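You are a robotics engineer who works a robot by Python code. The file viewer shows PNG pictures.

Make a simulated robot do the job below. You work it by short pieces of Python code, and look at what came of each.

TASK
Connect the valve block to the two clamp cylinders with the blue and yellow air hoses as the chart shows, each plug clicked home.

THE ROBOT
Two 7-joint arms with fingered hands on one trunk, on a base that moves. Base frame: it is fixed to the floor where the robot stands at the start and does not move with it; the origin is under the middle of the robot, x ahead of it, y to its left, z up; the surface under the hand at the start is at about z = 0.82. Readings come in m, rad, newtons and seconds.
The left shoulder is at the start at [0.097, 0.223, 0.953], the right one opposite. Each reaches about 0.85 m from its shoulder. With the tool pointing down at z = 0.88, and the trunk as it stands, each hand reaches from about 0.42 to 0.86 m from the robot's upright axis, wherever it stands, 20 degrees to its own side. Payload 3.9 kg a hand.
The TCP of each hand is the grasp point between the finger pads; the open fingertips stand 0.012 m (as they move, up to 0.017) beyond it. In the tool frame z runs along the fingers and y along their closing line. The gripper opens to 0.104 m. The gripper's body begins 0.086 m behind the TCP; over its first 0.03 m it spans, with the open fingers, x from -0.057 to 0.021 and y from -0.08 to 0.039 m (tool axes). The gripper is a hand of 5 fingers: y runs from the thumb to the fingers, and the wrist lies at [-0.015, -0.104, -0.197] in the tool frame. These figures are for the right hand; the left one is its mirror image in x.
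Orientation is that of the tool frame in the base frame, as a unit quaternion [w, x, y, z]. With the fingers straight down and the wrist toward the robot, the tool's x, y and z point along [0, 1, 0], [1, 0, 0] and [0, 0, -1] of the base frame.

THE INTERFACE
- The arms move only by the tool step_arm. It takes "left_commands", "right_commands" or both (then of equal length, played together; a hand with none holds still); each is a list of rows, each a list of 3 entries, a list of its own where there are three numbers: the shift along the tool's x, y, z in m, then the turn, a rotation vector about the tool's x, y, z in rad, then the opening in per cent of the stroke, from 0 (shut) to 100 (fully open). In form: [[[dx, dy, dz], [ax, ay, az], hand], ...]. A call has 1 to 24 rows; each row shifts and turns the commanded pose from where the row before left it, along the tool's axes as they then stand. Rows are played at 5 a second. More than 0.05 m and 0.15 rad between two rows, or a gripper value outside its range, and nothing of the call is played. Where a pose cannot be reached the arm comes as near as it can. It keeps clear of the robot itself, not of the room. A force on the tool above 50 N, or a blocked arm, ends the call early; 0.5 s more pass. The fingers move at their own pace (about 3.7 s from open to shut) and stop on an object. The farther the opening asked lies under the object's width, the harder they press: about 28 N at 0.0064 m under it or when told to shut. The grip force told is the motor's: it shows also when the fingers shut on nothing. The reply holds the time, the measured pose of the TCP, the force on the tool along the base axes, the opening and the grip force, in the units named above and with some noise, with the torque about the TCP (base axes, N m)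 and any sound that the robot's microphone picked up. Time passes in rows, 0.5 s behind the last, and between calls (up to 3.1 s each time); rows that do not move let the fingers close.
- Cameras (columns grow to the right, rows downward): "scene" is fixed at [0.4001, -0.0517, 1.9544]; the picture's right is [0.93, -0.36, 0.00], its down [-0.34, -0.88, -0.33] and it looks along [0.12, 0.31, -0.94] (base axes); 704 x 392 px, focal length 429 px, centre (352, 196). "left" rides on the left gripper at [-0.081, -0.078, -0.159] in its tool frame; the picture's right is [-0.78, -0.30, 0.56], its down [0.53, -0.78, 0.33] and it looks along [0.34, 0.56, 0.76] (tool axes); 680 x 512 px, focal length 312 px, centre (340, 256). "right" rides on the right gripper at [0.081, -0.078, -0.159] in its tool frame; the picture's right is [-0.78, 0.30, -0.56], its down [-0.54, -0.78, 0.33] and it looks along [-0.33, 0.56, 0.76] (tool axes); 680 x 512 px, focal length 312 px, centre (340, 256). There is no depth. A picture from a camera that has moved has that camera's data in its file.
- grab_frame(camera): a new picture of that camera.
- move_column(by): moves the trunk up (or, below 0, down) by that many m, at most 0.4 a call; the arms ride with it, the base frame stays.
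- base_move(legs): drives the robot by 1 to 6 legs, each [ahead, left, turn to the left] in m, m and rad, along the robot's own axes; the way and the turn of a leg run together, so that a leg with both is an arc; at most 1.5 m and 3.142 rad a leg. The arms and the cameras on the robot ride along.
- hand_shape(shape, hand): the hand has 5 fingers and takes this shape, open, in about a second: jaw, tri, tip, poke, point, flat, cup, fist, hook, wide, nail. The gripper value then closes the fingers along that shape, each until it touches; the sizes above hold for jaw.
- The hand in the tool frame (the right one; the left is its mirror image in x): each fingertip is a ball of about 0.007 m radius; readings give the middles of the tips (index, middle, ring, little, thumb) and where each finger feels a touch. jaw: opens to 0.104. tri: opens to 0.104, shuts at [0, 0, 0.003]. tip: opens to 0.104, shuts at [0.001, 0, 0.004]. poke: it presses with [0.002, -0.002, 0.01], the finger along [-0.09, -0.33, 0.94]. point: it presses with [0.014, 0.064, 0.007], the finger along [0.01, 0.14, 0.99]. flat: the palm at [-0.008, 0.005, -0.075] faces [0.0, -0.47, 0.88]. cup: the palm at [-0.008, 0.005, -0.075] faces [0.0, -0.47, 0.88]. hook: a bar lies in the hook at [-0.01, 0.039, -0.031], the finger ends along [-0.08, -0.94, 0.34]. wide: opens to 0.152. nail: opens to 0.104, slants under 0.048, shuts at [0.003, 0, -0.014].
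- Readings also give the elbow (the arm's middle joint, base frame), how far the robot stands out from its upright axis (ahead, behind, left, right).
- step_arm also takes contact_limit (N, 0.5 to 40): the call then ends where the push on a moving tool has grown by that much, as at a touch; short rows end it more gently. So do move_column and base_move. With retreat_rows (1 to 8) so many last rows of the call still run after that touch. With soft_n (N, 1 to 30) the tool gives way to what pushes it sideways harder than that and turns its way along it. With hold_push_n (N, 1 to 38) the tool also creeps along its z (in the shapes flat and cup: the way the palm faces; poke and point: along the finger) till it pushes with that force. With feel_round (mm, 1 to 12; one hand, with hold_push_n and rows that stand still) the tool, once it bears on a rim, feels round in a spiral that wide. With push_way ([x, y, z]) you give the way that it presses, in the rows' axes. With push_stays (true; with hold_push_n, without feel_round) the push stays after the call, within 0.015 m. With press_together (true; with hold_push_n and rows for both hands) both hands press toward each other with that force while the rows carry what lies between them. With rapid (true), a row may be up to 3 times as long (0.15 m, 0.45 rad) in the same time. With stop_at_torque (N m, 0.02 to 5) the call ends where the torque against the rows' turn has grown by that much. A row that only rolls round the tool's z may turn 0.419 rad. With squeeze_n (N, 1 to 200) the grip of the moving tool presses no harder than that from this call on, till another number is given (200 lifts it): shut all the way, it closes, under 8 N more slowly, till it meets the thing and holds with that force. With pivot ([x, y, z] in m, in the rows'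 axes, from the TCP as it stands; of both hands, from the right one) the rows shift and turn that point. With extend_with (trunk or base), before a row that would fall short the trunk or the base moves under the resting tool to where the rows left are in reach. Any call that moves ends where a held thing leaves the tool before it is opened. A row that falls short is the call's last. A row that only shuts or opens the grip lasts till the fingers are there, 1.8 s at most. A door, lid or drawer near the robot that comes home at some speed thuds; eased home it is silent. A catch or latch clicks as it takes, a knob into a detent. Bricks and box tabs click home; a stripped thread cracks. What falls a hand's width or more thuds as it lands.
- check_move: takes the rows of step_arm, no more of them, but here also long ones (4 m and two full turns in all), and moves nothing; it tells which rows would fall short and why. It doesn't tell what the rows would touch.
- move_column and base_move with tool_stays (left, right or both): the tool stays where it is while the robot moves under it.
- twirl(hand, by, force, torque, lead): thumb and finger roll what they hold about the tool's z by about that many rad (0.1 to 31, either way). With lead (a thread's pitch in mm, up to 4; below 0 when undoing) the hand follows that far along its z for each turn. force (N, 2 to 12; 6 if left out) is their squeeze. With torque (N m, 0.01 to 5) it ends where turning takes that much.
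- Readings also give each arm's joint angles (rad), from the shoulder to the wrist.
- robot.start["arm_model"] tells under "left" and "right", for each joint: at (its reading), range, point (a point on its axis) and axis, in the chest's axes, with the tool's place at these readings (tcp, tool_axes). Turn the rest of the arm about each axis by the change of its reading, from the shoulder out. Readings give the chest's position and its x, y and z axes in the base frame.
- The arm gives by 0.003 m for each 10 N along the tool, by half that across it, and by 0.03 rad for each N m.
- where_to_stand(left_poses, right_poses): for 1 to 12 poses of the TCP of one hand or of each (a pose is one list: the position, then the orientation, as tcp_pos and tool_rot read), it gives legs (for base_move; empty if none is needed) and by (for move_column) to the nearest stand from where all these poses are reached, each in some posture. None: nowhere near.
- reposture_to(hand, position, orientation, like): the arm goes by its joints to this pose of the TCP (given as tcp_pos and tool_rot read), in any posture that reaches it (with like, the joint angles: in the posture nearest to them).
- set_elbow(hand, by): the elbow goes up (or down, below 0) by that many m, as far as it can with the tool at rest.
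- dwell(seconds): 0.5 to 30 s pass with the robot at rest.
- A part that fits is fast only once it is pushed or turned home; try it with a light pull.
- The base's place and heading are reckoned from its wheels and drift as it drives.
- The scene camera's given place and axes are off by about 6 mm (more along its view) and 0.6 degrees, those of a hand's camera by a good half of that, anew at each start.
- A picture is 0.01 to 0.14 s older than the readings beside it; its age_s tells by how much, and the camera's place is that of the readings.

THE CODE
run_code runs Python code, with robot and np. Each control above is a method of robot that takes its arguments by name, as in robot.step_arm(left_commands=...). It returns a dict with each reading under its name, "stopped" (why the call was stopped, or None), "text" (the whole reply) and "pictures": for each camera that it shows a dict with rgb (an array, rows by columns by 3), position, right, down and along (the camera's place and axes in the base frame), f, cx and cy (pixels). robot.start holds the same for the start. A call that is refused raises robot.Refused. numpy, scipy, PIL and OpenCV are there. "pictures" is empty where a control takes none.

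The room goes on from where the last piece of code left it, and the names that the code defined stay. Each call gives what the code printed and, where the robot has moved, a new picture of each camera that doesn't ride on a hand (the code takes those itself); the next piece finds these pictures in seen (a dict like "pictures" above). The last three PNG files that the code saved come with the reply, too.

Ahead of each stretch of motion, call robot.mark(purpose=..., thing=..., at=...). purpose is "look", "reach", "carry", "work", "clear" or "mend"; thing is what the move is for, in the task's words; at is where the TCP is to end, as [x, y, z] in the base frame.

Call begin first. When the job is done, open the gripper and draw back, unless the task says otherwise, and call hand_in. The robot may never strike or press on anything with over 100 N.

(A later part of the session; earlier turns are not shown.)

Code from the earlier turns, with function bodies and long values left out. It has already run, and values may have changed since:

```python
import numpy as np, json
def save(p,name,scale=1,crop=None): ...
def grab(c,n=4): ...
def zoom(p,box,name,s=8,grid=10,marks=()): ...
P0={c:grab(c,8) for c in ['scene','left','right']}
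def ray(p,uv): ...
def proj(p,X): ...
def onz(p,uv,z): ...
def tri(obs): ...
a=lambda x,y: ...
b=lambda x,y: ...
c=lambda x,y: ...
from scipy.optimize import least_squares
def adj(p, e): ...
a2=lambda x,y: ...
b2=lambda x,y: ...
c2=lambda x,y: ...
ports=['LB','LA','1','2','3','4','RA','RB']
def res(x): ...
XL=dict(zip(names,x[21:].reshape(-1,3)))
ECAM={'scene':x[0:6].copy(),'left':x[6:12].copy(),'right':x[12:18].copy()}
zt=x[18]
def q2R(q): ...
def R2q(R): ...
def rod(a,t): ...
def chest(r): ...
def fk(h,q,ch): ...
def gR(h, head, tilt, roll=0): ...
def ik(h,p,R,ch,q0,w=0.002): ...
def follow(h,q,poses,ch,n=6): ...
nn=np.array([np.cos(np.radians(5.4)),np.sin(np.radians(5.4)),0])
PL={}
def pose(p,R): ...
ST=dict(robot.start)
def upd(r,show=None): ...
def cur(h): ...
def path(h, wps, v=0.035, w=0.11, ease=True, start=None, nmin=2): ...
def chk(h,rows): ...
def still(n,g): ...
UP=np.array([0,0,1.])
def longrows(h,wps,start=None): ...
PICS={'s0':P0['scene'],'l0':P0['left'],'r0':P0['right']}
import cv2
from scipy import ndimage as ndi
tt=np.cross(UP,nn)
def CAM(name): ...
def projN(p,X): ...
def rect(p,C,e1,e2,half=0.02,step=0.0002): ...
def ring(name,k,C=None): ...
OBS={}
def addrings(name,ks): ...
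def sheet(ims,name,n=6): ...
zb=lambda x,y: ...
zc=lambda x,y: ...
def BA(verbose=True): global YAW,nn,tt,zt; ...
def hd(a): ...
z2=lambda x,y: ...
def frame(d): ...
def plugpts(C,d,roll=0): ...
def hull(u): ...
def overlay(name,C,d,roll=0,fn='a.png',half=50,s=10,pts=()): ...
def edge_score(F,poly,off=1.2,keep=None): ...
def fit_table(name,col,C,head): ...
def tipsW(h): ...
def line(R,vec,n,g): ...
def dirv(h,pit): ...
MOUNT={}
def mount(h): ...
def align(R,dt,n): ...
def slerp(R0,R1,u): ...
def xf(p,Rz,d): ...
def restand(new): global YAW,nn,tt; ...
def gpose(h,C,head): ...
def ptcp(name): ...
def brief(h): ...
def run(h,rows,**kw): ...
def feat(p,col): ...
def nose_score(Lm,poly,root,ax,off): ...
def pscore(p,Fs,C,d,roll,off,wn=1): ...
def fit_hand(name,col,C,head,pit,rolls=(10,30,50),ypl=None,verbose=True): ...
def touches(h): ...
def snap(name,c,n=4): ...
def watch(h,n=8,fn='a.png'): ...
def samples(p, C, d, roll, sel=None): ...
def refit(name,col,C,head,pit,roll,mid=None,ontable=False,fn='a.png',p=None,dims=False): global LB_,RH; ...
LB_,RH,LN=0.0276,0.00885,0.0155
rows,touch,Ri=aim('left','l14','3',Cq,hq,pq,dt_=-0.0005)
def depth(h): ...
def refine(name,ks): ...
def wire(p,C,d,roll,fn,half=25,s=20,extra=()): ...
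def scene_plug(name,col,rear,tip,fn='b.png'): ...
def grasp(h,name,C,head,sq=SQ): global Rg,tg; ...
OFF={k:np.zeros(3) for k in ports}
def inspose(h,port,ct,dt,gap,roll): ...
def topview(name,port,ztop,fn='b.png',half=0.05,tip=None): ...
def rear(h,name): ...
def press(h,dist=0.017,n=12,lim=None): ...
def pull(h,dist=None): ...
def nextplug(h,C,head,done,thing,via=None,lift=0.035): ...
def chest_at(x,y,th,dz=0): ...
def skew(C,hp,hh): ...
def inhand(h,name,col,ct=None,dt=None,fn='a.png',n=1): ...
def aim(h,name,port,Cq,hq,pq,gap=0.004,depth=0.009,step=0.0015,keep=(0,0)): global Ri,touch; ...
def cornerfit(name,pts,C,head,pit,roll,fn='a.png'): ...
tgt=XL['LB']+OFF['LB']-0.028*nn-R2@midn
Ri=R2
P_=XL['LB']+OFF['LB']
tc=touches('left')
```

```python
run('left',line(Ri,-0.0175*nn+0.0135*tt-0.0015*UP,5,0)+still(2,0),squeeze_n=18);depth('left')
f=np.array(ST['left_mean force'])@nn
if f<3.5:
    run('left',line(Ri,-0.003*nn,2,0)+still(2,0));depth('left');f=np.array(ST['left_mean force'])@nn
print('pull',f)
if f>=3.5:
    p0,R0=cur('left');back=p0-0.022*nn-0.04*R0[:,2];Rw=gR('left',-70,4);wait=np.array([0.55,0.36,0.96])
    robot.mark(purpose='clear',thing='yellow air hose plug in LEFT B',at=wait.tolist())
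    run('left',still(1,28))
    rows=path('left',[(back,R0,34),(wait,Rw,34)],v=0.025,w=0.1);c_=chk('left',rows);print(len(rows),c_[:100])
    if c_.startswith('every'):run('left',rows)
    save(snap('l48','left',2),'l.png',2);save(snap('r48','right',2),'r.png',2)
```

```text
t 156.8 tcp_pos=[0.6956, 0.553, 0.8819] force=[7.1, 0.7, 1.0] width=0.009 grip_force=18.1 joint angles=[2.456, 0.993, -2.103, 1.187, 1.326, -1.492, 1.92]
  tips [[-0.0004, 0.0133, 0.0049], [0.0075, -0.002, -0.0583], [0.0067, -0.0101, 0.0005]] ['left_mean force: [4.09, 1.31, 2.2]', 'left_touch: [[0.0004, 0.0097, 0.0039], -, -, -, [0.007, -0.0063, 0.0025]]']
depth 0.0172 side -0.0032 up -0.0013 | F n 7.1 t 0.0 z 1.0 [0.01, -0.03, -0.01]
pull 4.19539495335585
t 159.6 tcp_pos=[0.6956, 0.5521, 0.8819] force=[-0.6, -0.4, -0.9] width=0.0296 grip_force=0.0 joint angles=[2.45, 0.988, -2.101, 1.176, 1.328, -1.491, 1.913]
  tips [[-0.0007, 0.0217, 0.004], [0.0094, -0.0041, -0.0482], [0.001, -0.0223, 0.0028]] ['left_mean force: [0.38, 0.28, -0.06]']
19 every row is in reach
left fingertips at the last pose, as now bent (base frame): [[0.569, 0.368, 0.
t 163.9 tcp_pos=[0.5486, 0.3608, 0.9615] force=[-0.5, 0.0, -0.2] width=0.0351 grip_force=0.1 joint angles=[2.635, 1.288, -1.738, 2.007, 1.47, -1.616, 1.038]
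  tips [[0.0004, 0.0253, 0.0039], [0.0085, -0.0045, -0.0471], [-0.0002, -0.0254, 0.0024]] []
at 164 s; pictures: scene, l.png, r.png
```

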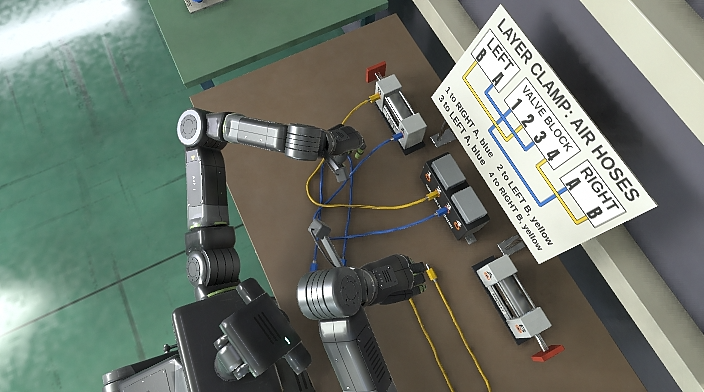

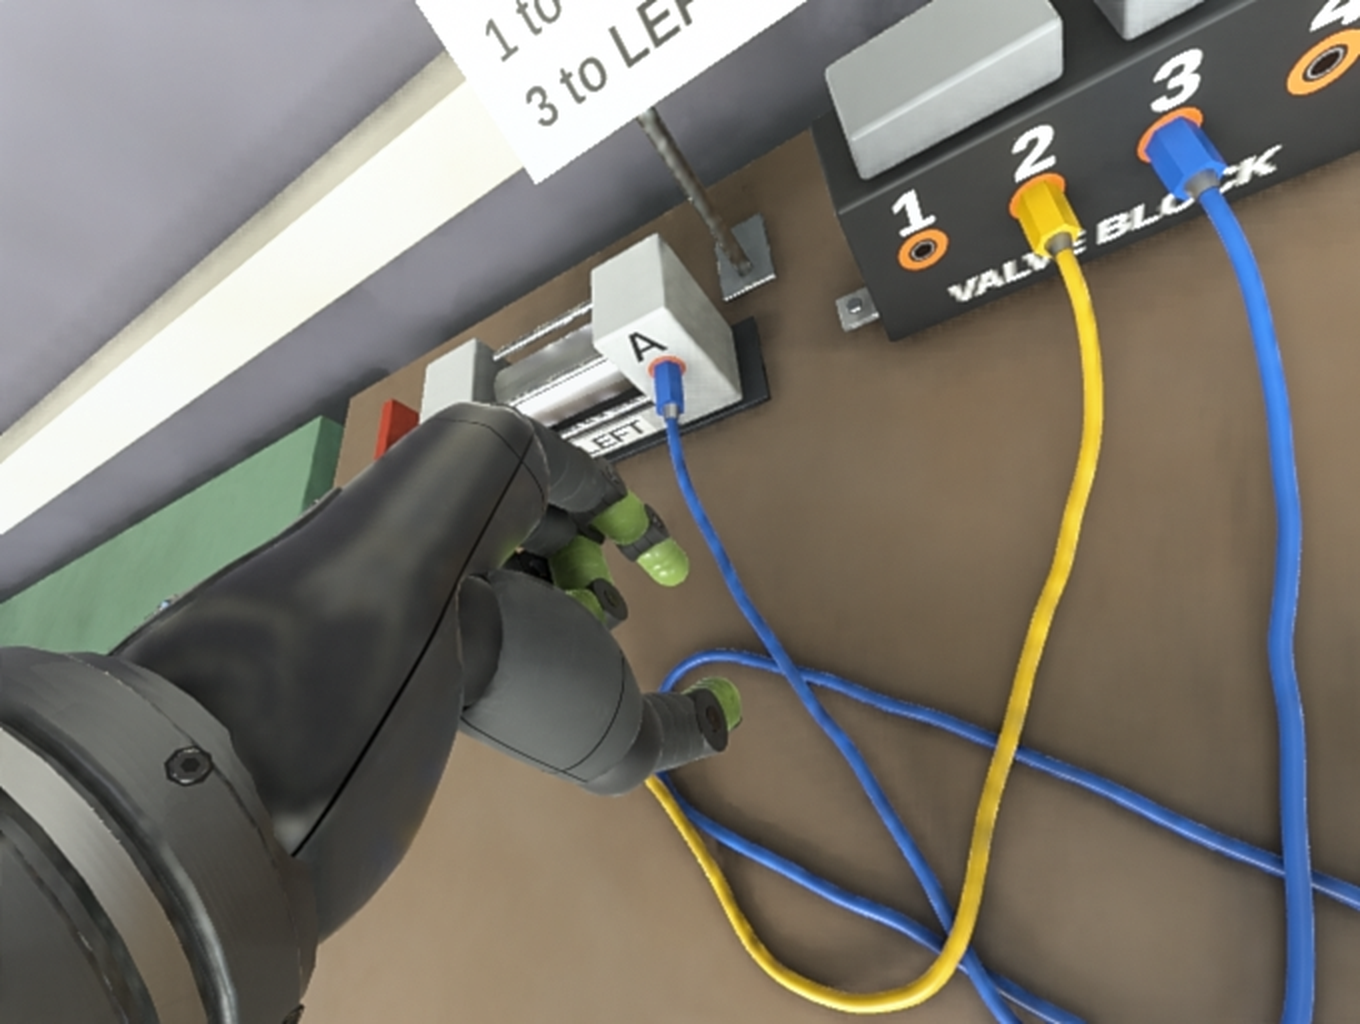

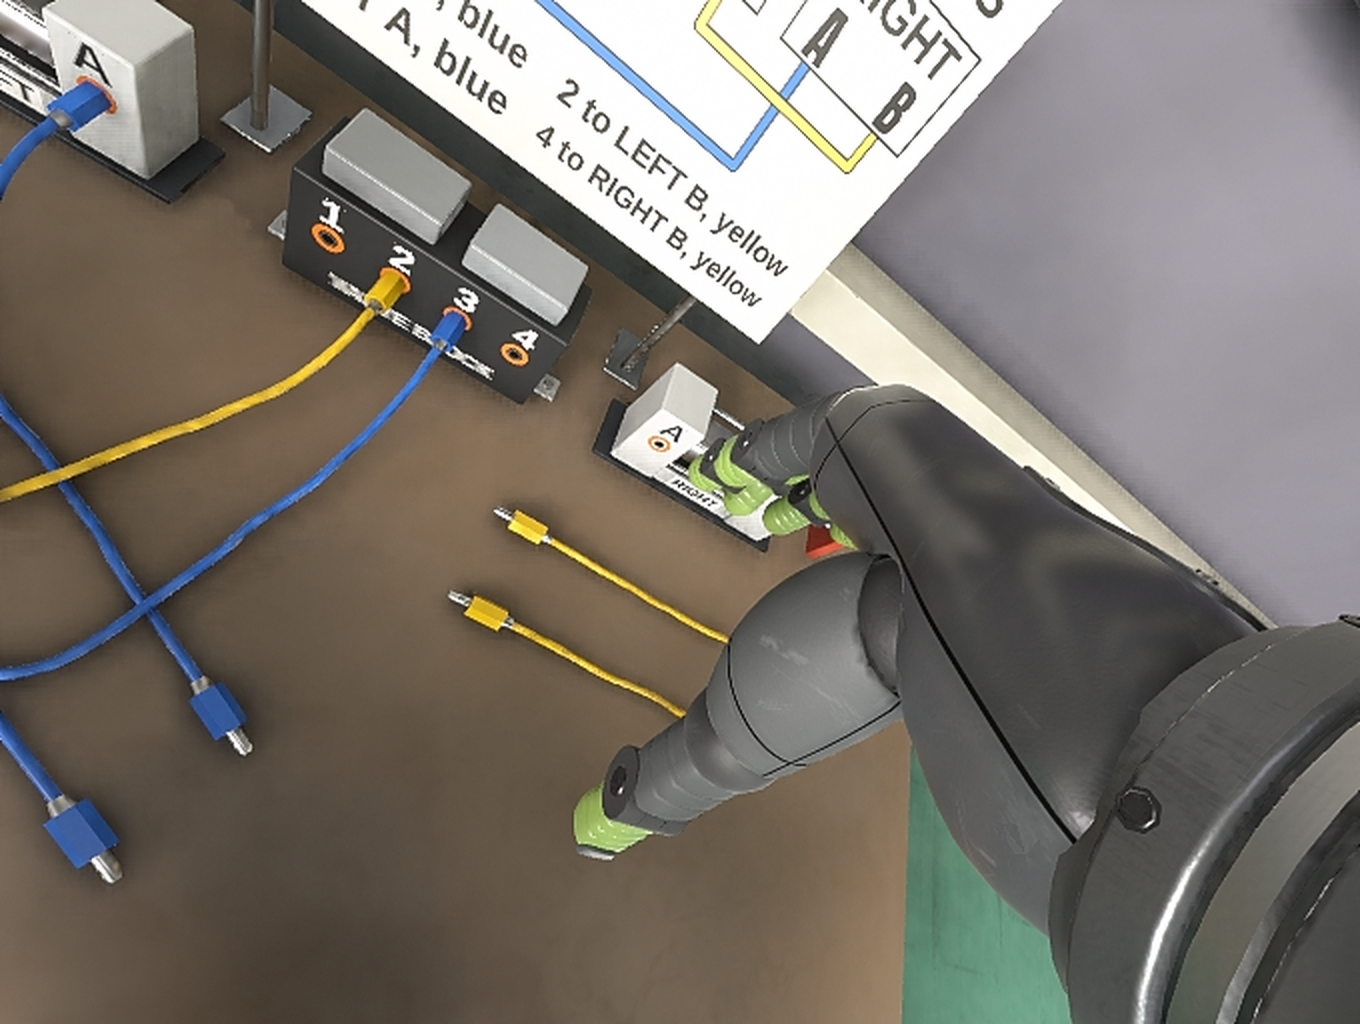

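```python
mount('left');Mx=np.diag([-1,1,1.]);MOUNT['right']=(Mx@MOUNT['left'][0],Mx@MOUNT['left'][1]@Mx);print(MOUNT)
TILT=4;BACK=0.0045;SQ=12
C,h1=PL['YRa'];h1=95;tg,Rg=gpose('right',C,h1)
rows=path('right',[(tg+0.08*UP-0.01*nn,Rg,34),(tg+0.026*UP,Rg,34)],v=0.024);c_=chk('right',rows);print(len(rows),c_[:100])
Ri=gR('right',YAW,TILT,25)
print(chk('right',longrows('right',[(tg,Rg,34),(XL['RB']-.07*nn,Ri,34),(XL['RB']-.003*nn,Ri,34)]))[:300])
if c_.startswith('every'):
    robot.mark(purpose='reach',thing='yellow air hose plug',at=tg.tolist())
    upd(robot.hand_shape(shape='tip',hand='right'))
    run('right',rows)
    snap('r49','right',2);C1,h2=fit_table('r49','yellow',C,h1);C1,h2,_,_=refit('r49','yellow',C1,h2,0,0,ontable=1,dims=True);save(PICS['r49'],'r.png',2)
```

```text
{'left': (array([-0.0811, -0.0787, -0.1596]), array([[-0.7764,  0.5346,  0.3338],
       [-0.2959, -0.7768,  0.5558],
       [ 0.5564,  0.3328,  0.7614]])), 'right': (array([ 0.0811, -0.0787, -0.1596]), array([[-0.7764, -0.5346, -0.3338],
       [ 0.2959, -0.7768,  0.5558],
       [-0.5564,  0.3328,  0.7614]]))}
16 every row is in reach
right fingertips at the last pose, as now bent (base frame): [[0.717, 0.044, 0
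every row is in reach
right fingertips at the last pose, as now bent (base frame): [[0.789, -0.211, 0.853], [0.772, -0.213, 0.85], [0.755, -0.216, 0.853], [0.739, -0.223, 0.87], [0.773, -0.107, 0.903]]
t 169.0 tcp_pos=[0.6599, 0.0329, 0.8578] force=[-0.1, 0.0, 0.9] width=0.0368 grip_force=0.1 joint angles=[2.15, 0.283, -1.607, 1.609, -1.913, 1.346, -1.812]
  tips [[0.0009, 0.0248, 0.0041], [-0.0086, -0.0044, -0.0469], [-0.0003, -0.0259, 0.003]] []
r49 C [0.6547 0.039  0.8285] head,pit,roll [93.1 -0.1  2.5] sd [0.3 0.3] n 82 cost 6.1 tool [ 0.0043 -0.0054  0.0284] [0.997  0.0304 0.0713] [28.3099  8.8472]
at 169 s; pictures: scene, a.png, r.png
```

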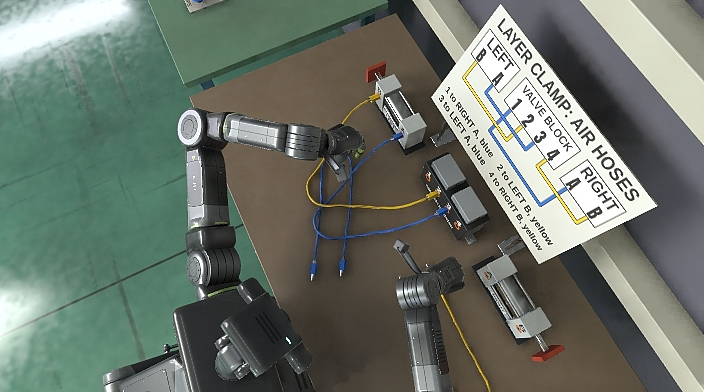

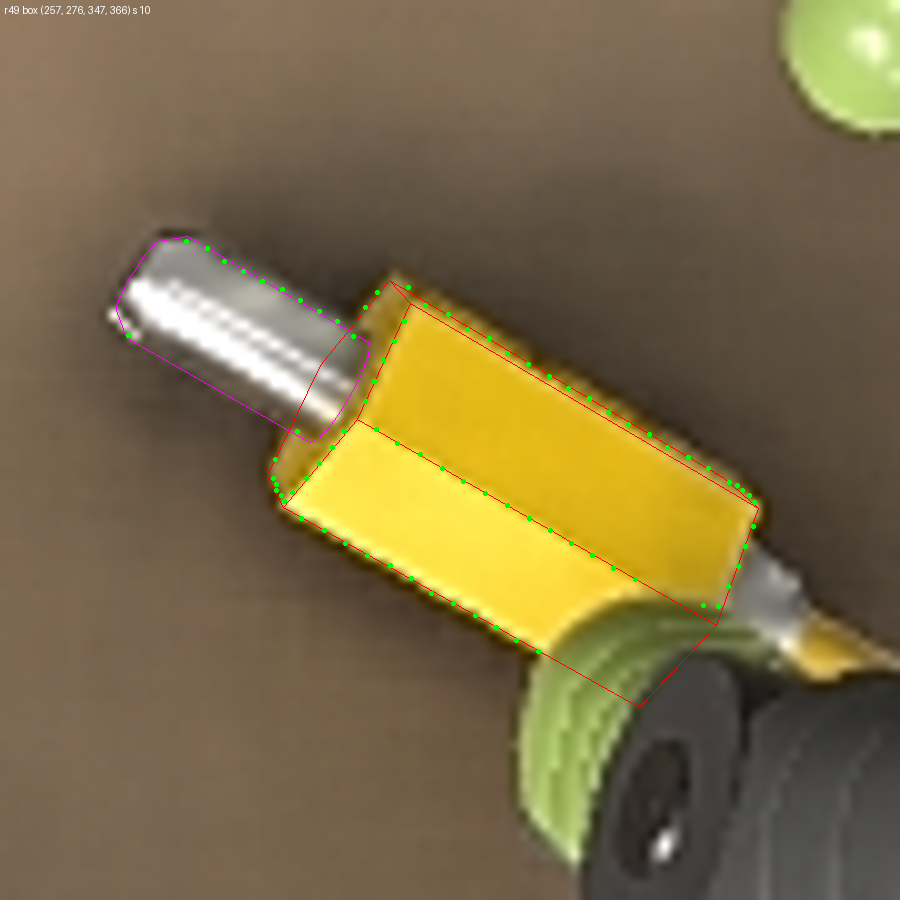

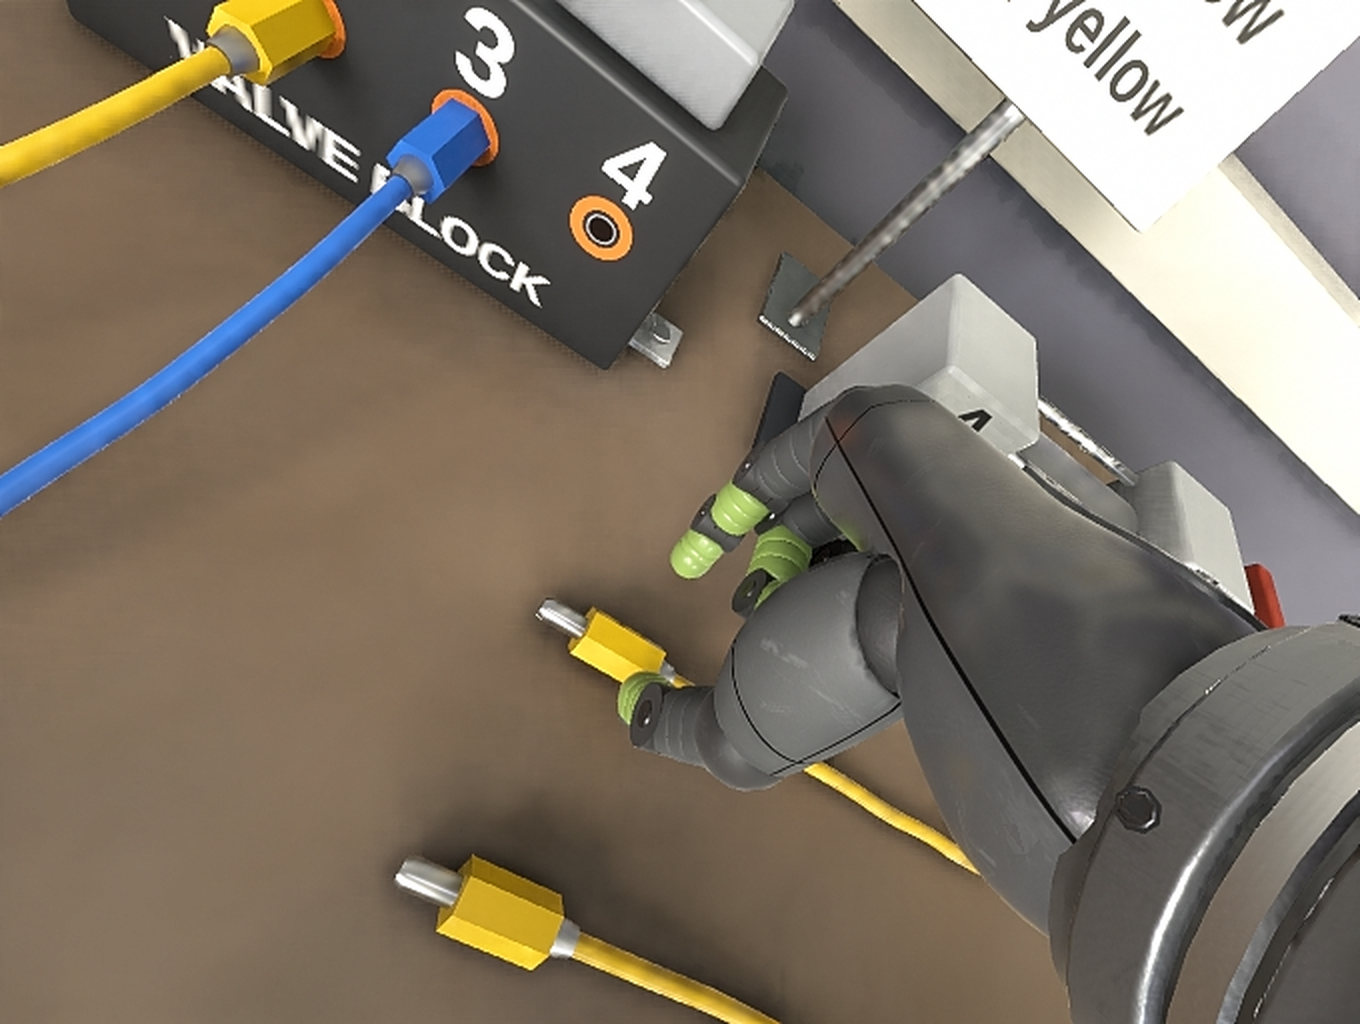

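```python
addrings('r49',['4']);addrings('r48',['1','4','RA'])
OBS[('r49','vb_br')]=np.array([607,368])/2;OBS[('r49','ch_br')]=np.array([1141,233])/2
def toolcam(h,e):
    m=MOUNT[h];return adj(dict(position=m[0],right=m[1][:,0],down=m[1][:,1],along=m[1][:,2],f=311.6,cx=340.,cy=256.),e)
# the same spots of the two mirror-image hands, seen at the start
def match(c,half=14):
    A=cv2.cvtColor(np.ascontiguousarray(P0['left']['rgb'][:,::-1]),cv2.COLOR_RGB2GRAY).astype('f4');B=cv2.GaussianBlur(cv2.cvtColor(P0['right']['rgb'],cv2.COLOR_RGB2GRAY).astype('f4'),(0,0),.8)
    u,v=c;r=cv2.matchTemplate(cv2.resize(B[v-half-8:v+half+8,u-half-8:u+half+8],None,fx=4,fy=4),cv2.resize(A[v-half:v+half,u-half:u+half],None,fx=4,fy=4),cv2.TM_CCOEFF_NORMED)
    _,mx,_,loc=cv2.minMaxLoc(r);return np.array(c)+np.array(loc)/4-8,mx
HP=[]
for c_,zz in [((311,392),-0.016),((368,232),-0.03),((395,256),-0.005)]:
    uv,mx=match(c_);X=onz(toolcam('left',ECAM['left']),(680-c_[0],c_[1]),zz);HP.append((Mx@X,uv));print(c_,uv,mx,X,proj(toolcam('right',ECAM['right']),Mx@X)-uv)
pn=['r0','r8','r48','r49']
def res(x):
    r=list(x[:6]/np.array([.003,.003,.004,.005,.005,.005]))
    for i,n in enumerate(pn):
        e=x[6+6*i:12+6*i];p=adj(PICS[n],x[:6]+e);r+=list(e/np.array([.0012]*3+[.002]*3))
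        for (m,k),uv in OBS.items():
            if m==n:r+=list((proj(p,XL[k])-uv)/(0.4 if k in ports else 1.5))
    for X,uv in HP:r+=list((proj(toolcam('right',x[:6]),X)-uv)/0.7)
    return r
s=least_squares(res,np.r_[ECAM['right'],np.zeros(24)],x_scale=.001);print(ECAM['right'],s.x[:6],s.cost,s.x[-6:]);ECAM['right']=s.x[:6].copy()
C1,h2=fit_table('r49','yellow',C1,h2);C1,h2,_,_=refit('r49','yellow',C1,h2,0,0,ontable=1,dims=True,fn=None)
```

```text
r49 4 [300.4911 114.7695] pred diff [-0.8852 -5.1585]
r48 1 [164.031  119.3952] pred diff [-0.4189 -0.1659]
r48 4 [257.3487 177.3612] pred diff [-0.4136 -0.2595]
r48 RA [329.5912 222.0723] pred diff [-0.4039 -0.5258]
(311, 392) [309.5  387.75] 0.8360462784767151 [-0.0075 -0.0518 -0.016 ] [3.2871 5.3282]
(368, 232) [368.25 227.25] 0.8287526965141296 [-0.0132  0.0424 -0.03  ] [1.6589 5.7033]
(395, 256) [395.75 251.75] 0.9345102906227112 [ 0.0287  0.0632 -0.005 ] [1.3812 5.0606]
[-0.0012 -0.0002 -0.0026  0.0017 -0.0031 -0.0031] [ 0.0002  0.0037 -0.0017  0.0054 -0.0041 -0.0019] 9.48253748804514 [-0.0006  0.0007 -0.0013  0.      0.0005 -0.0003]
r49 C [0.6529 0.0365 0.8285] head,pit,roll [93.1 -0.   2.3] sd [0.3 0.3] n 82 cost 6.1 tool [ 0.002  -0.0074  0.0282] [0.997  0.03   0.0711] [28.1047  8.7937]
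at 169 s; pictures: none, as the robot has not moved
```

```python
if grasp('right','r49',C1,h2,sq=12):
    Cq,hq,pq,ct,dt=inhand('right','r50','yellow')
```

```text
t 172.8 tcp_pos=[0.6541, 0.0323, 0.8308] force=[-0.2, -0.4, 0.0] width=0.028 grip_force=7.7 joint angles=[2.117, 0.288, -1.639, 1.662, -1.972, 1.339, -1.731]
  tips [[0.0016, 0.0152, 0.0012], [-0.0094, -0.0039, -0.0522], [0.0004, -0.0164, 0.0012]] ['right_touch: [[0.0012, 0.0086, 0.0026], -, -, -, [0.0002, -0.0088, 0.0038]]', "stopped in row 14 (right hand): the force on the tool changed by as much as was asked; the commanded pose now lies on the row's line, as far along as the tool got"]
t 173.7 tcp_pos=[0.6551, 0.0317, 0.8317] force=[-0.7, -0.2, 3.3] width=0.0185 grip_force=12.1 joint angles=[2.117, 0.29, -1.639, 1.66, -1.97, 1.339, -1.735]
  tips [[0.0007, 0.0129, 0.0032], [-0.0079, -0.0032, -0.0576], [-0.0004, -0.0134, 0.0018]] ['right_mean force: [-0.46, -0.38, 0.76]', 'right_touch: [[0.0009, 0.0096, 0.0055], -, -, -, [-0.0006, -0.0083, 0.0049]]']
r50 C [0.6533 0.0356 0.8238] head,pit,roll [93.4 -0.7 59.8] sd [0.5 0.8] n 70 cost 4.3 tool [0.003  0.0001 0.0057] [0.9967 0.0009 0.0817] [28.2089  9.1767]
r50 C [0.6533 0.0356 0.8238] head,pit,roll [93.4 -0.8 59.8] sd [0.5 0.8] n 70 cost 4.3 tool [0.003  0.0001 0.0057] [0.9966 0.0012 0.0828] [28.2057  9.1777]
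at 174 s; pictures: scene, a.png
```

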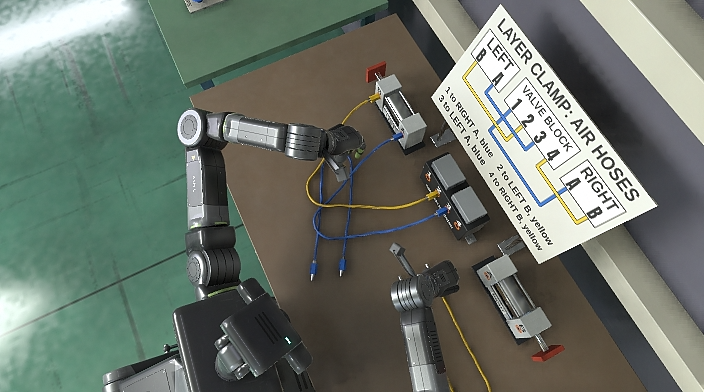

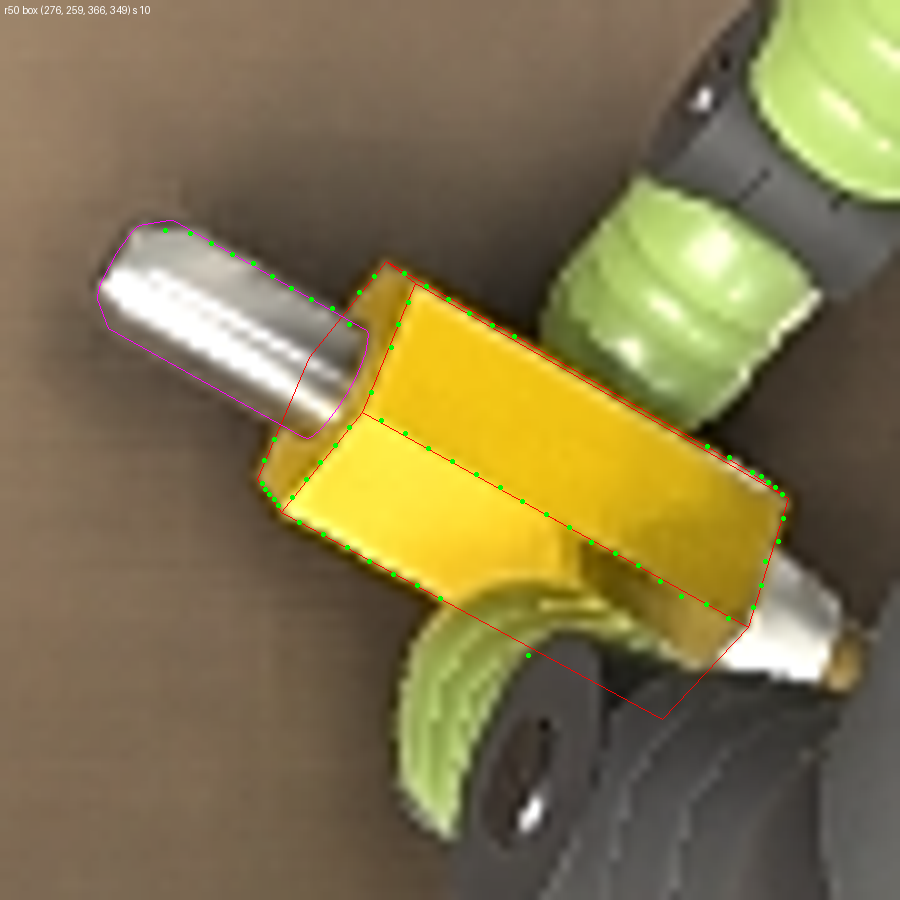

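```python
robot.mark(purpose='mend',thing='yellow air hose plug',at=tg.tolist())
run('right',still(1,27))
run('right',line(Rg,-0.0015*hd(h2),1,27)+line(Rg,-0.005*UP,8,27),contact_limit=3.5)
```

```text
t 175.3 tcp_pos=[0.6535, 0.032, 0.8316] force=[0.7, -0.7, 0.6] width=0.0284 grip_force=0.2 joint angles=[2.117, 0.29, -1.639, 1.662, -1.972, 1.339, -1.733]
  tips [[0.0011, 0.018, 0.0032], [-0.0079, -0.0032, -0.0576], [0.0013, -0.0204, 0.0019]] ['right_mean force: [-0.1, 0.01, 1.37]', 'right_touch: [[0.0041, 0.0197, 0.0128], -, -, -, -]']
t 177.1 tcp_pos=[0.6531, 0.0291, 0.8311] force=[0.0, -0.6, 1.2] width=0.028 grip_force=0.0 joint angles=[2.117, 0.293, -1.639, 1.665, -1.974, 1.337, -1.733]
  tips [[0.0013, 0.0156, 0.0033], [-0.0079, -0.0032, -0.0576], [0.0006, -0.019, 0.002]] ['right_touch: [[0.0041, 0.0177, 0.012], -, -, -, -]', "stopped in row 7 (right hand): the force on the tool changed by as much as was asked; the commanded pose now lies on the row's line, as far along as the tool got"]
at 177 s; pictures: scene
```

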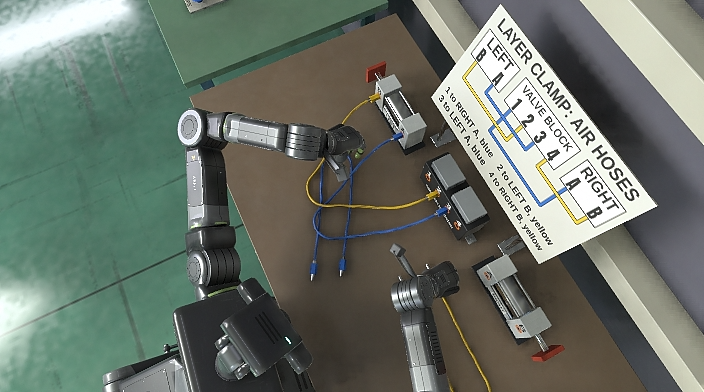

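```python
run('right',still(3,0),squeeze_n=16)
Cq,hq,pq,ct,dt=inhand('right','r51','yellow')
```

```text
t 179.0 tcp_pos=[0.6536, 0.0311, 0.8314] force=[0.0, 1.2, 2.5] width=0.0126 grip_force=16.1 joint angles=[2.117, 0.293, -1.639, 1.663, -1.972, 1.337, -1.735]
  tips [[0.0008, 0.0111, 0.0027], [-0.0075, -0.0027, -0.056], [0.0002, -0.0141, 0.002]] ['right_mean force: [0.17, -0.02, 1.94]', 'right_touch: [[0.0008, 0.0067, 0.0017], -, -, -, [-0.0004, -0.0087, 0.0046]]']
r51 C [0.6523 0.0365 0.8282] head,pit,roll [95.5 -1.8 46.5] sd [0.6 1. ] n 82 cost 13.6 tool [ 0.0048 -0.0014  0.0037] [ 0.9943 -0.0357  0.1   ] [28.009   9.1461]
r51 C [0.6523 0.0365 0.8282] head,pit,roll [95.6 -1.7 46.6] sd [0.6 1. ] n 81 cost 12.5 tool [ 0.0048 -0.0014  0.0037] [ 0.9945 -0.0383  0.097 ] [27.9624  9.1684]
at 179 s; pictures: scene, a.png
```

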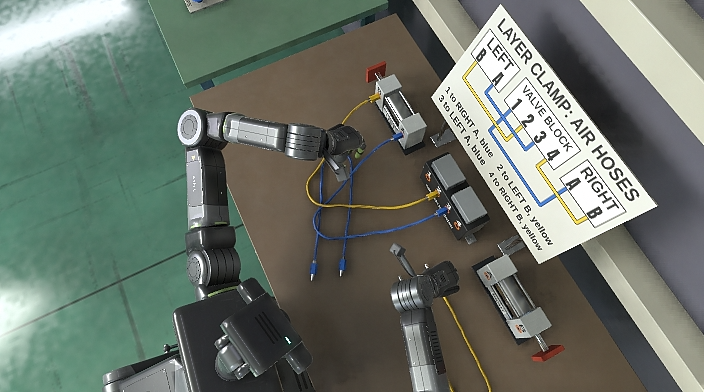

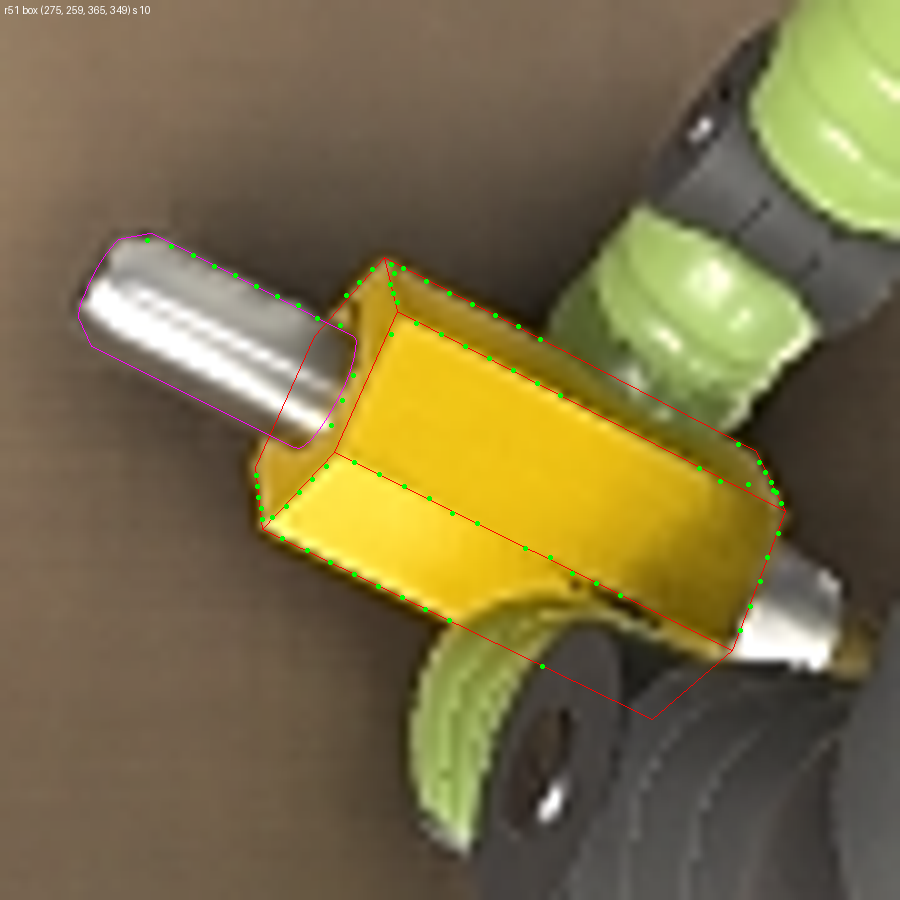

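```python
OFF['RB']=0.0003*UP
dtm=np.array([0.997,0.04,0.05]);dtm/=np.linalg.norm(dtm)
pi,Ri=inspose('right','RB',ct,dtm,0.018,22)
p0,R0=ptcp('r51')
wps=[(p0+0.03*UP+0.003*nn,slerp(R0,Ri,0.08),0),(np.array([0.68,-0.035,0.892]),slerp(R0,Ri,0.6),0),(pi-0.02*nn+0.025*tt+0.005*UP,slerp(R0,Ri,0.93),0),(pi,Ri,0)]
rows=path('right',wps,v=0.018,w=0.1);c_=chk('right',rows);print(len(rows),c_[:300])
if c_.startswith('every'):
    robot.mark(purpose='carry',thing='yellow air hose plug to RIGHT B',at=pi.tolist())
    r=run('right',rows,squeeze_n=12)
    Cq,hq,pq,ct,dt=inhand('right','r52','yellow',ct,dtm);tip=Cq+dirv(hq,pq)*(LN+LB_/2);e=tip-XL['RB'];print('tip-port',e@nn,e@tt,e[2])
    topview('r52','RB',zt+.098,tip=tip)
```

```text
21 every row is in reach
right fingertips at the last pose, as now bent (base frame): [[0.73, -0.178, 0.874], [0.719, -0.188, 0.933], [0.701, -0.19, 0.94], [0.69, -0.192, 0.946], [0.726, -0.155, 0.884]]
t 183.6 tcp_pos=[0.728, -0.1702, 0.8809] force=[-0.1, -0.8, -0.4] width=0.0139 grip_force=11.9 joint angles=[2.197, 0.386, -1.665, 1.066, -1.58, 1.817, -1.037]
  tips [[0.0003, 0.0129, 0.0023], [-0.0081, -0.0021, -0.0581], [-0.0002, -0.014, 0.0029]] ['right_touch: [[0.001, 0.0081, 0.001], -, -, -, [0.0003, -0.0089, 0.004]]']
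r52 C [ 0.7325 -0.1667  0.8772] head,pit,roll [7.4 0.9 9.4] sd [0.3 0.9] n 93 cost 12.4 tool [ 0.0055 -0.0012  0.0031] [0.9989 0.0011 0.0466] [27.8986  9.0598]
r52 C [ 0.7325 -0.1667  0.8772] head,pit,roll [7.4 0.9 9.4] sd [0.3 0.8] n 94 cost 12.7 tool [ 0.0055 -0.0012  0.0031] [0.9989 0.0017 0.0477] [27.8835  9.0612]
tip-port -0.018575126766069466 -0.0013411631421089113 -0.0015083200531897933
at 184 s; pictures: scene, a.png, b.png
```

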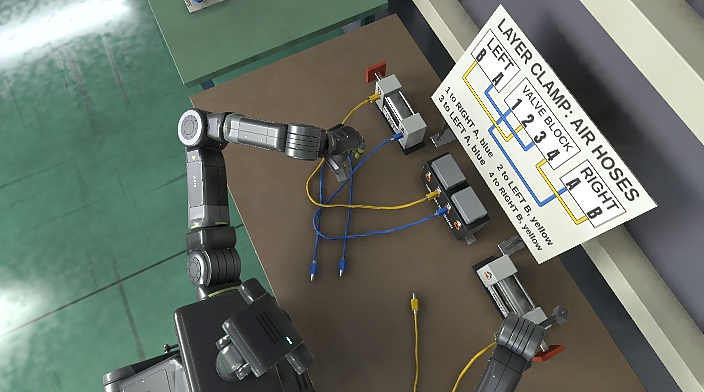

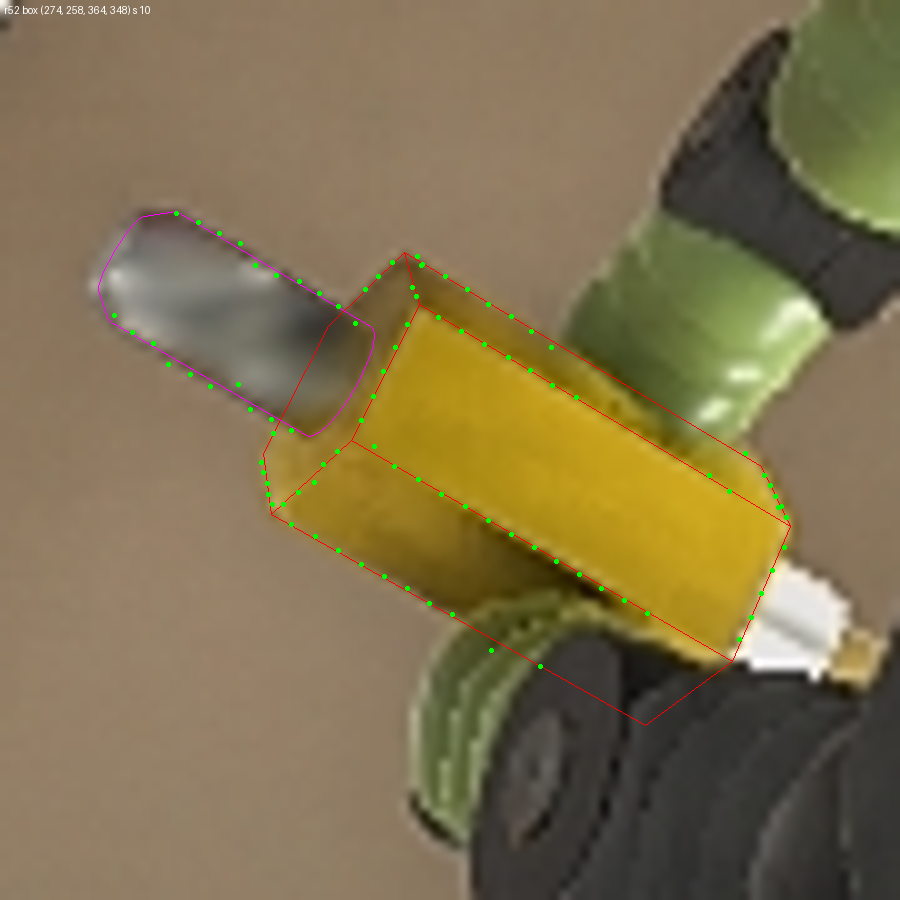

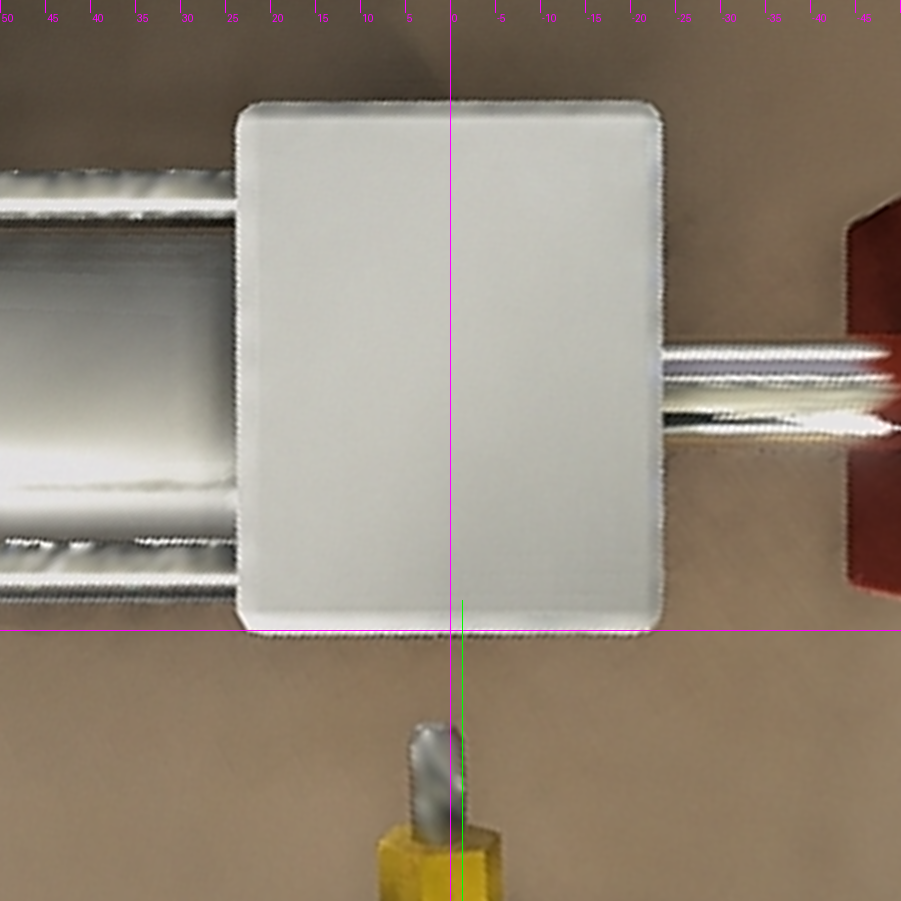

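```python
SIDE=np.zeros(3)
def press(h,dist=0.019,side=0.0055,n=11):
    global SIDE
    F=np.array(ST[h+'_force']);s0=(F-nn*(F@nn))*0.0002;y=-Ri[:,1];y=y-nn*(y@nn);SIDE=side*y/np.linalg.norm(y)
    r=run(h,line(Ri,s0+0.0003*nn,1,0)+line(Ri,dist*nn+SIDE,n,0),contact_limit=float(np.clip(34+F@nn,3,33)),squeeze_n=28);depth(h)
    return 'snap' in r['text']
def pull(h):
    F=np.array(ST[h+'_force'])@nn;dist=0.004-F*0.0005
    run(h,line(Ri,-dist*nn-SIDE,5,0)+still(2,0),squeeze_n=18);depth(h);f=np.array(ST[h+'_mean force'])@nn
    if f<3.5:
        run(h,line(Ri,-0.003*nn,2,0)+still(2,0));depth(h);f=np.array(ST[h+'_mean force'])@nn
    return f>=3.5
OFF['RB']=0.0006*UP+0.0001*tt-0.0003*nn
rows=aim('right','r52','RB',Cq,hq,pq,depth=0.012);print(len(rows))
robot.mark(purpose='work',thing='yellow air hose plug into RIGHT B',at=(touch+LN*nn).tolist())
run('right',rows,contact_limit=7);depth('right');ok=False
if (cur('right')[0]-touch)@nn>0.0085: ok=press('right');print(ok)
snap('r53','right',1);P_=XL['RB']+OFF['RB'];wire(CAM('r53'),P_-nn*(LB_/2+.0005),nn,10,'a.png',half=50,s=9,extra=[P_-nn*(LB_/2+.005)]);
snap('s53','scene',2);save(PICS['s53'],'s.png',2)
```

```text
port - tip: n 0.0183 t 0.0014 z 0.0021
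15
t 186.5 tcp_pos=[0.7466, -0.1643, 0.8851] force=[-5.2, -0.2, 0.1] width=0.0138 grip_force=12.6 joint angles=[2.189, 0.286, -1.677, 0.876, -1.587, 1.831, -1.101]
  tips [[0.0008, 0.0124, 0.004], [-0.0081, -0.0021, -0.0581], [-0.0015, -0.0131, 0.002]] ['right_touch: [[0.0008, 0.0093, 0.0022], -, -, -, [-0.001, -0.0077, 0.0048]]', "stopped in row 11 (right hand): the force on the tool changed by as much as was asked; the commanded pose now lies on the row's line, as far along as the tool got"]
depth 0.0017 side 0.0009 up 0.0032 | F n -5.2 t 0.3 z 0.1 [-0.02, -0.06, -0.04]
at 186 s; pictures: scene, a.png, s.png
```

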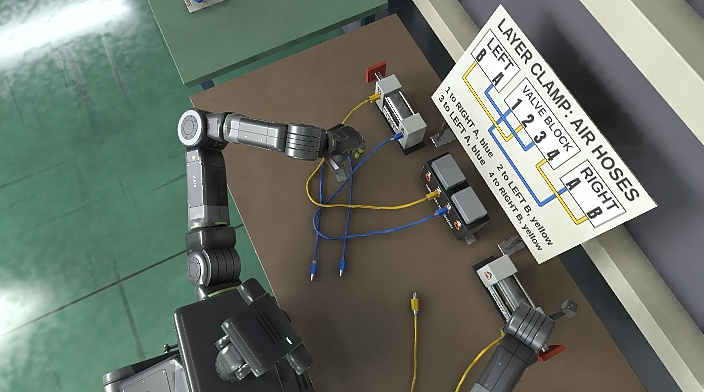

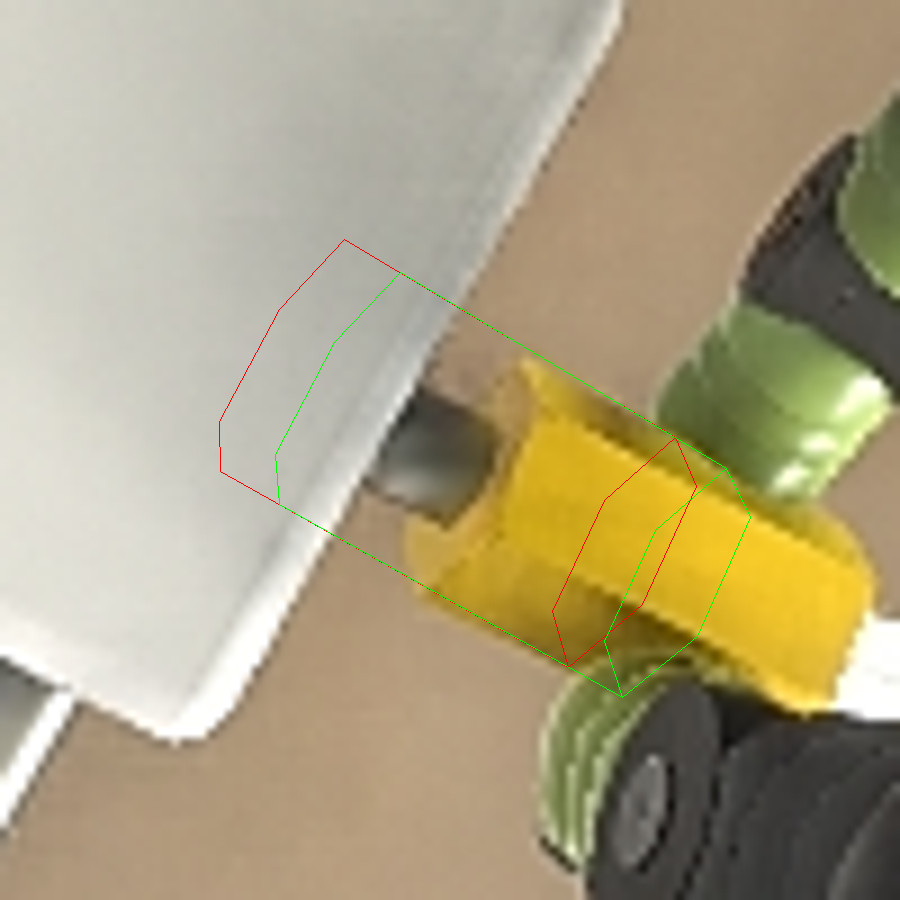

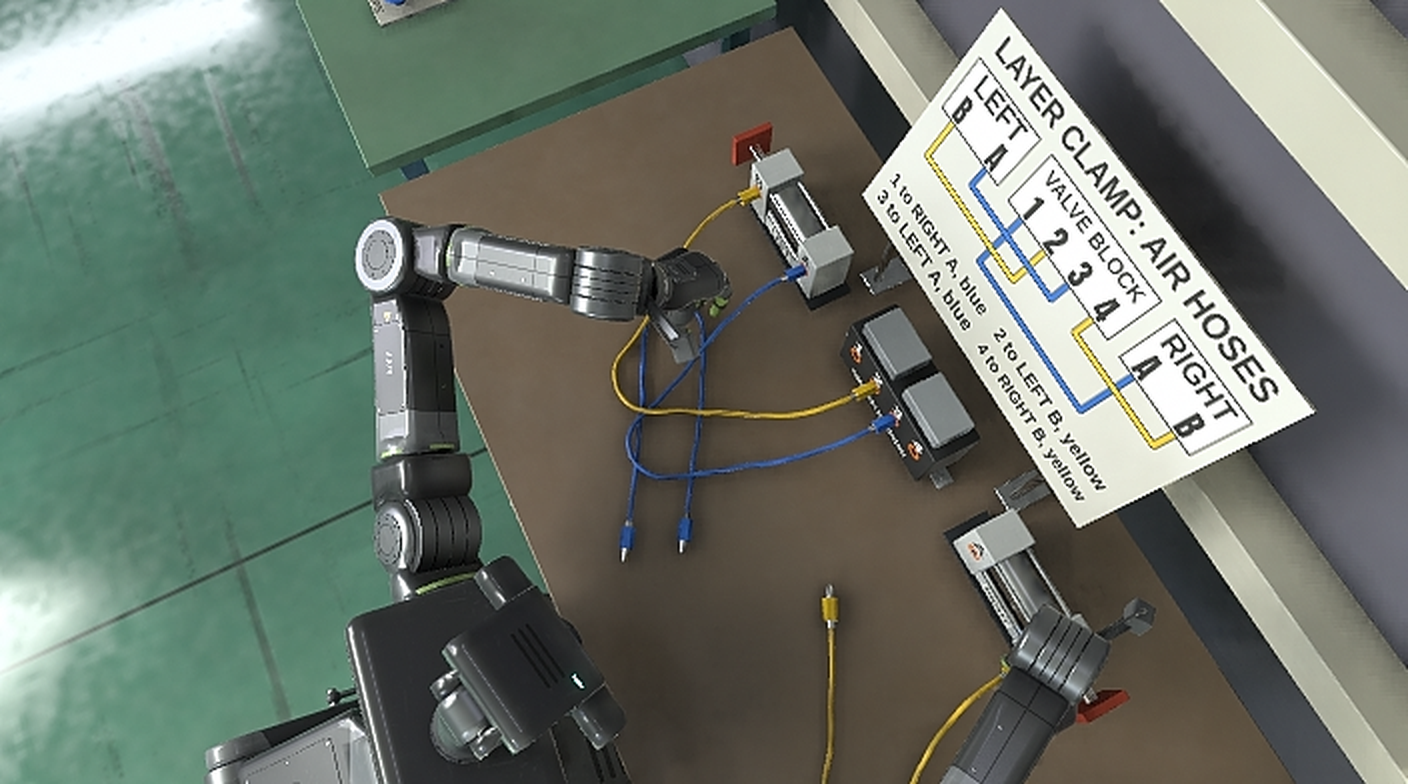

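```python
t,R=ptcp('r53');print(t,cur('right')[0],ptcp('r52')[0])
c_,h_,p_,r_=fit_hand('r53','yellow',t+R@ct,YAW,5,verbose=False)
Cq,hq,pq,rq=refit('r53','yellow',c_,h_,6,9,dims=True);tip=Cq+dirv(hq,pq)*(LN+LB_/2);e=tip-XL['RB'];print('tip-port',e@nn,e@tt,e[2])
def blocktop(name,port):
    p=CAM(name);c_=XL[port].copy();c_[2]=zt+.098;st=0.0001
    im,U,V=rect(p,c_+0.03*nn,-tt,-nn,0.04,st);g=im.astype(float)[...,2];out=[]
    for prof in [g[:,300:500].mean(1),np.r_[g[135:165],g[645:670]].mean(0)]:
        d=np.gradient(ndi.gaussian_filter1d(prof,2));a_,b_=np.argmax(d[:250]),550+np.argmin(d[550:]);out+=[-((a_+b_)/2-400)*st*1e3,(b_-a_)*st*1e3]
    print(name,'centre n %.1f depth %.1f | centre t %.1f width %.1f'%tuple(out),'cam h',p['position'][2]-c_[2])
for nm,k in [('l21','LA'),('l22','LA'),('l32','LB'),('l44','LB'),('r52','RB'),('r53','RB')]:blocktop(nm,k)
topview('r53','RB',zt+.098,tip=tip)
```

```text
[ 0.7462 -0.1646  0.8818] [ 0.7466 -0.1643  0.8851] [ 0.7271 -0.1697  0.8793]
r53 C [ 0.7497 -0.1628  0.8783] head,pit,roll [9.  1.1 8.4] sd [0.3 1.2] n 88 cost 14.3 tool [ 0.0034 -0.      0.0039] [ 0.9965 -0.0677  0.0489] [27.8741  9.0064]
tip-port -0.0011649639137404214 0.0017471659232428432 -0.0002730495099763086
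l21 centre n -2.1 depth 59.2 | centre t 0.2 width 47.5 cam h 0.14217030622094728
l22 centre n -1.1 depth 58.8 | centre t -0.7 width 48.7 cam h 0.14102104026535411
l32 centre n -0.7 depth 59.2 | centre t 0.5 width 48.6 cam h 0.14147574556067466
l44 centre n -0.5 depth 59.4 | centre t 0.1 width 48.3 cam h 0.15164028289309395
r52 centre n -0.8 depth 59.2 | centre t 0.2 width 47.3 cam h 0.14435170963898625
r53 centre n -0.1 depth 58.9 | centre t -0.6 width 47.3 cam h 0.145363579671412
at 186 s; pictures: a.png, b.png
```

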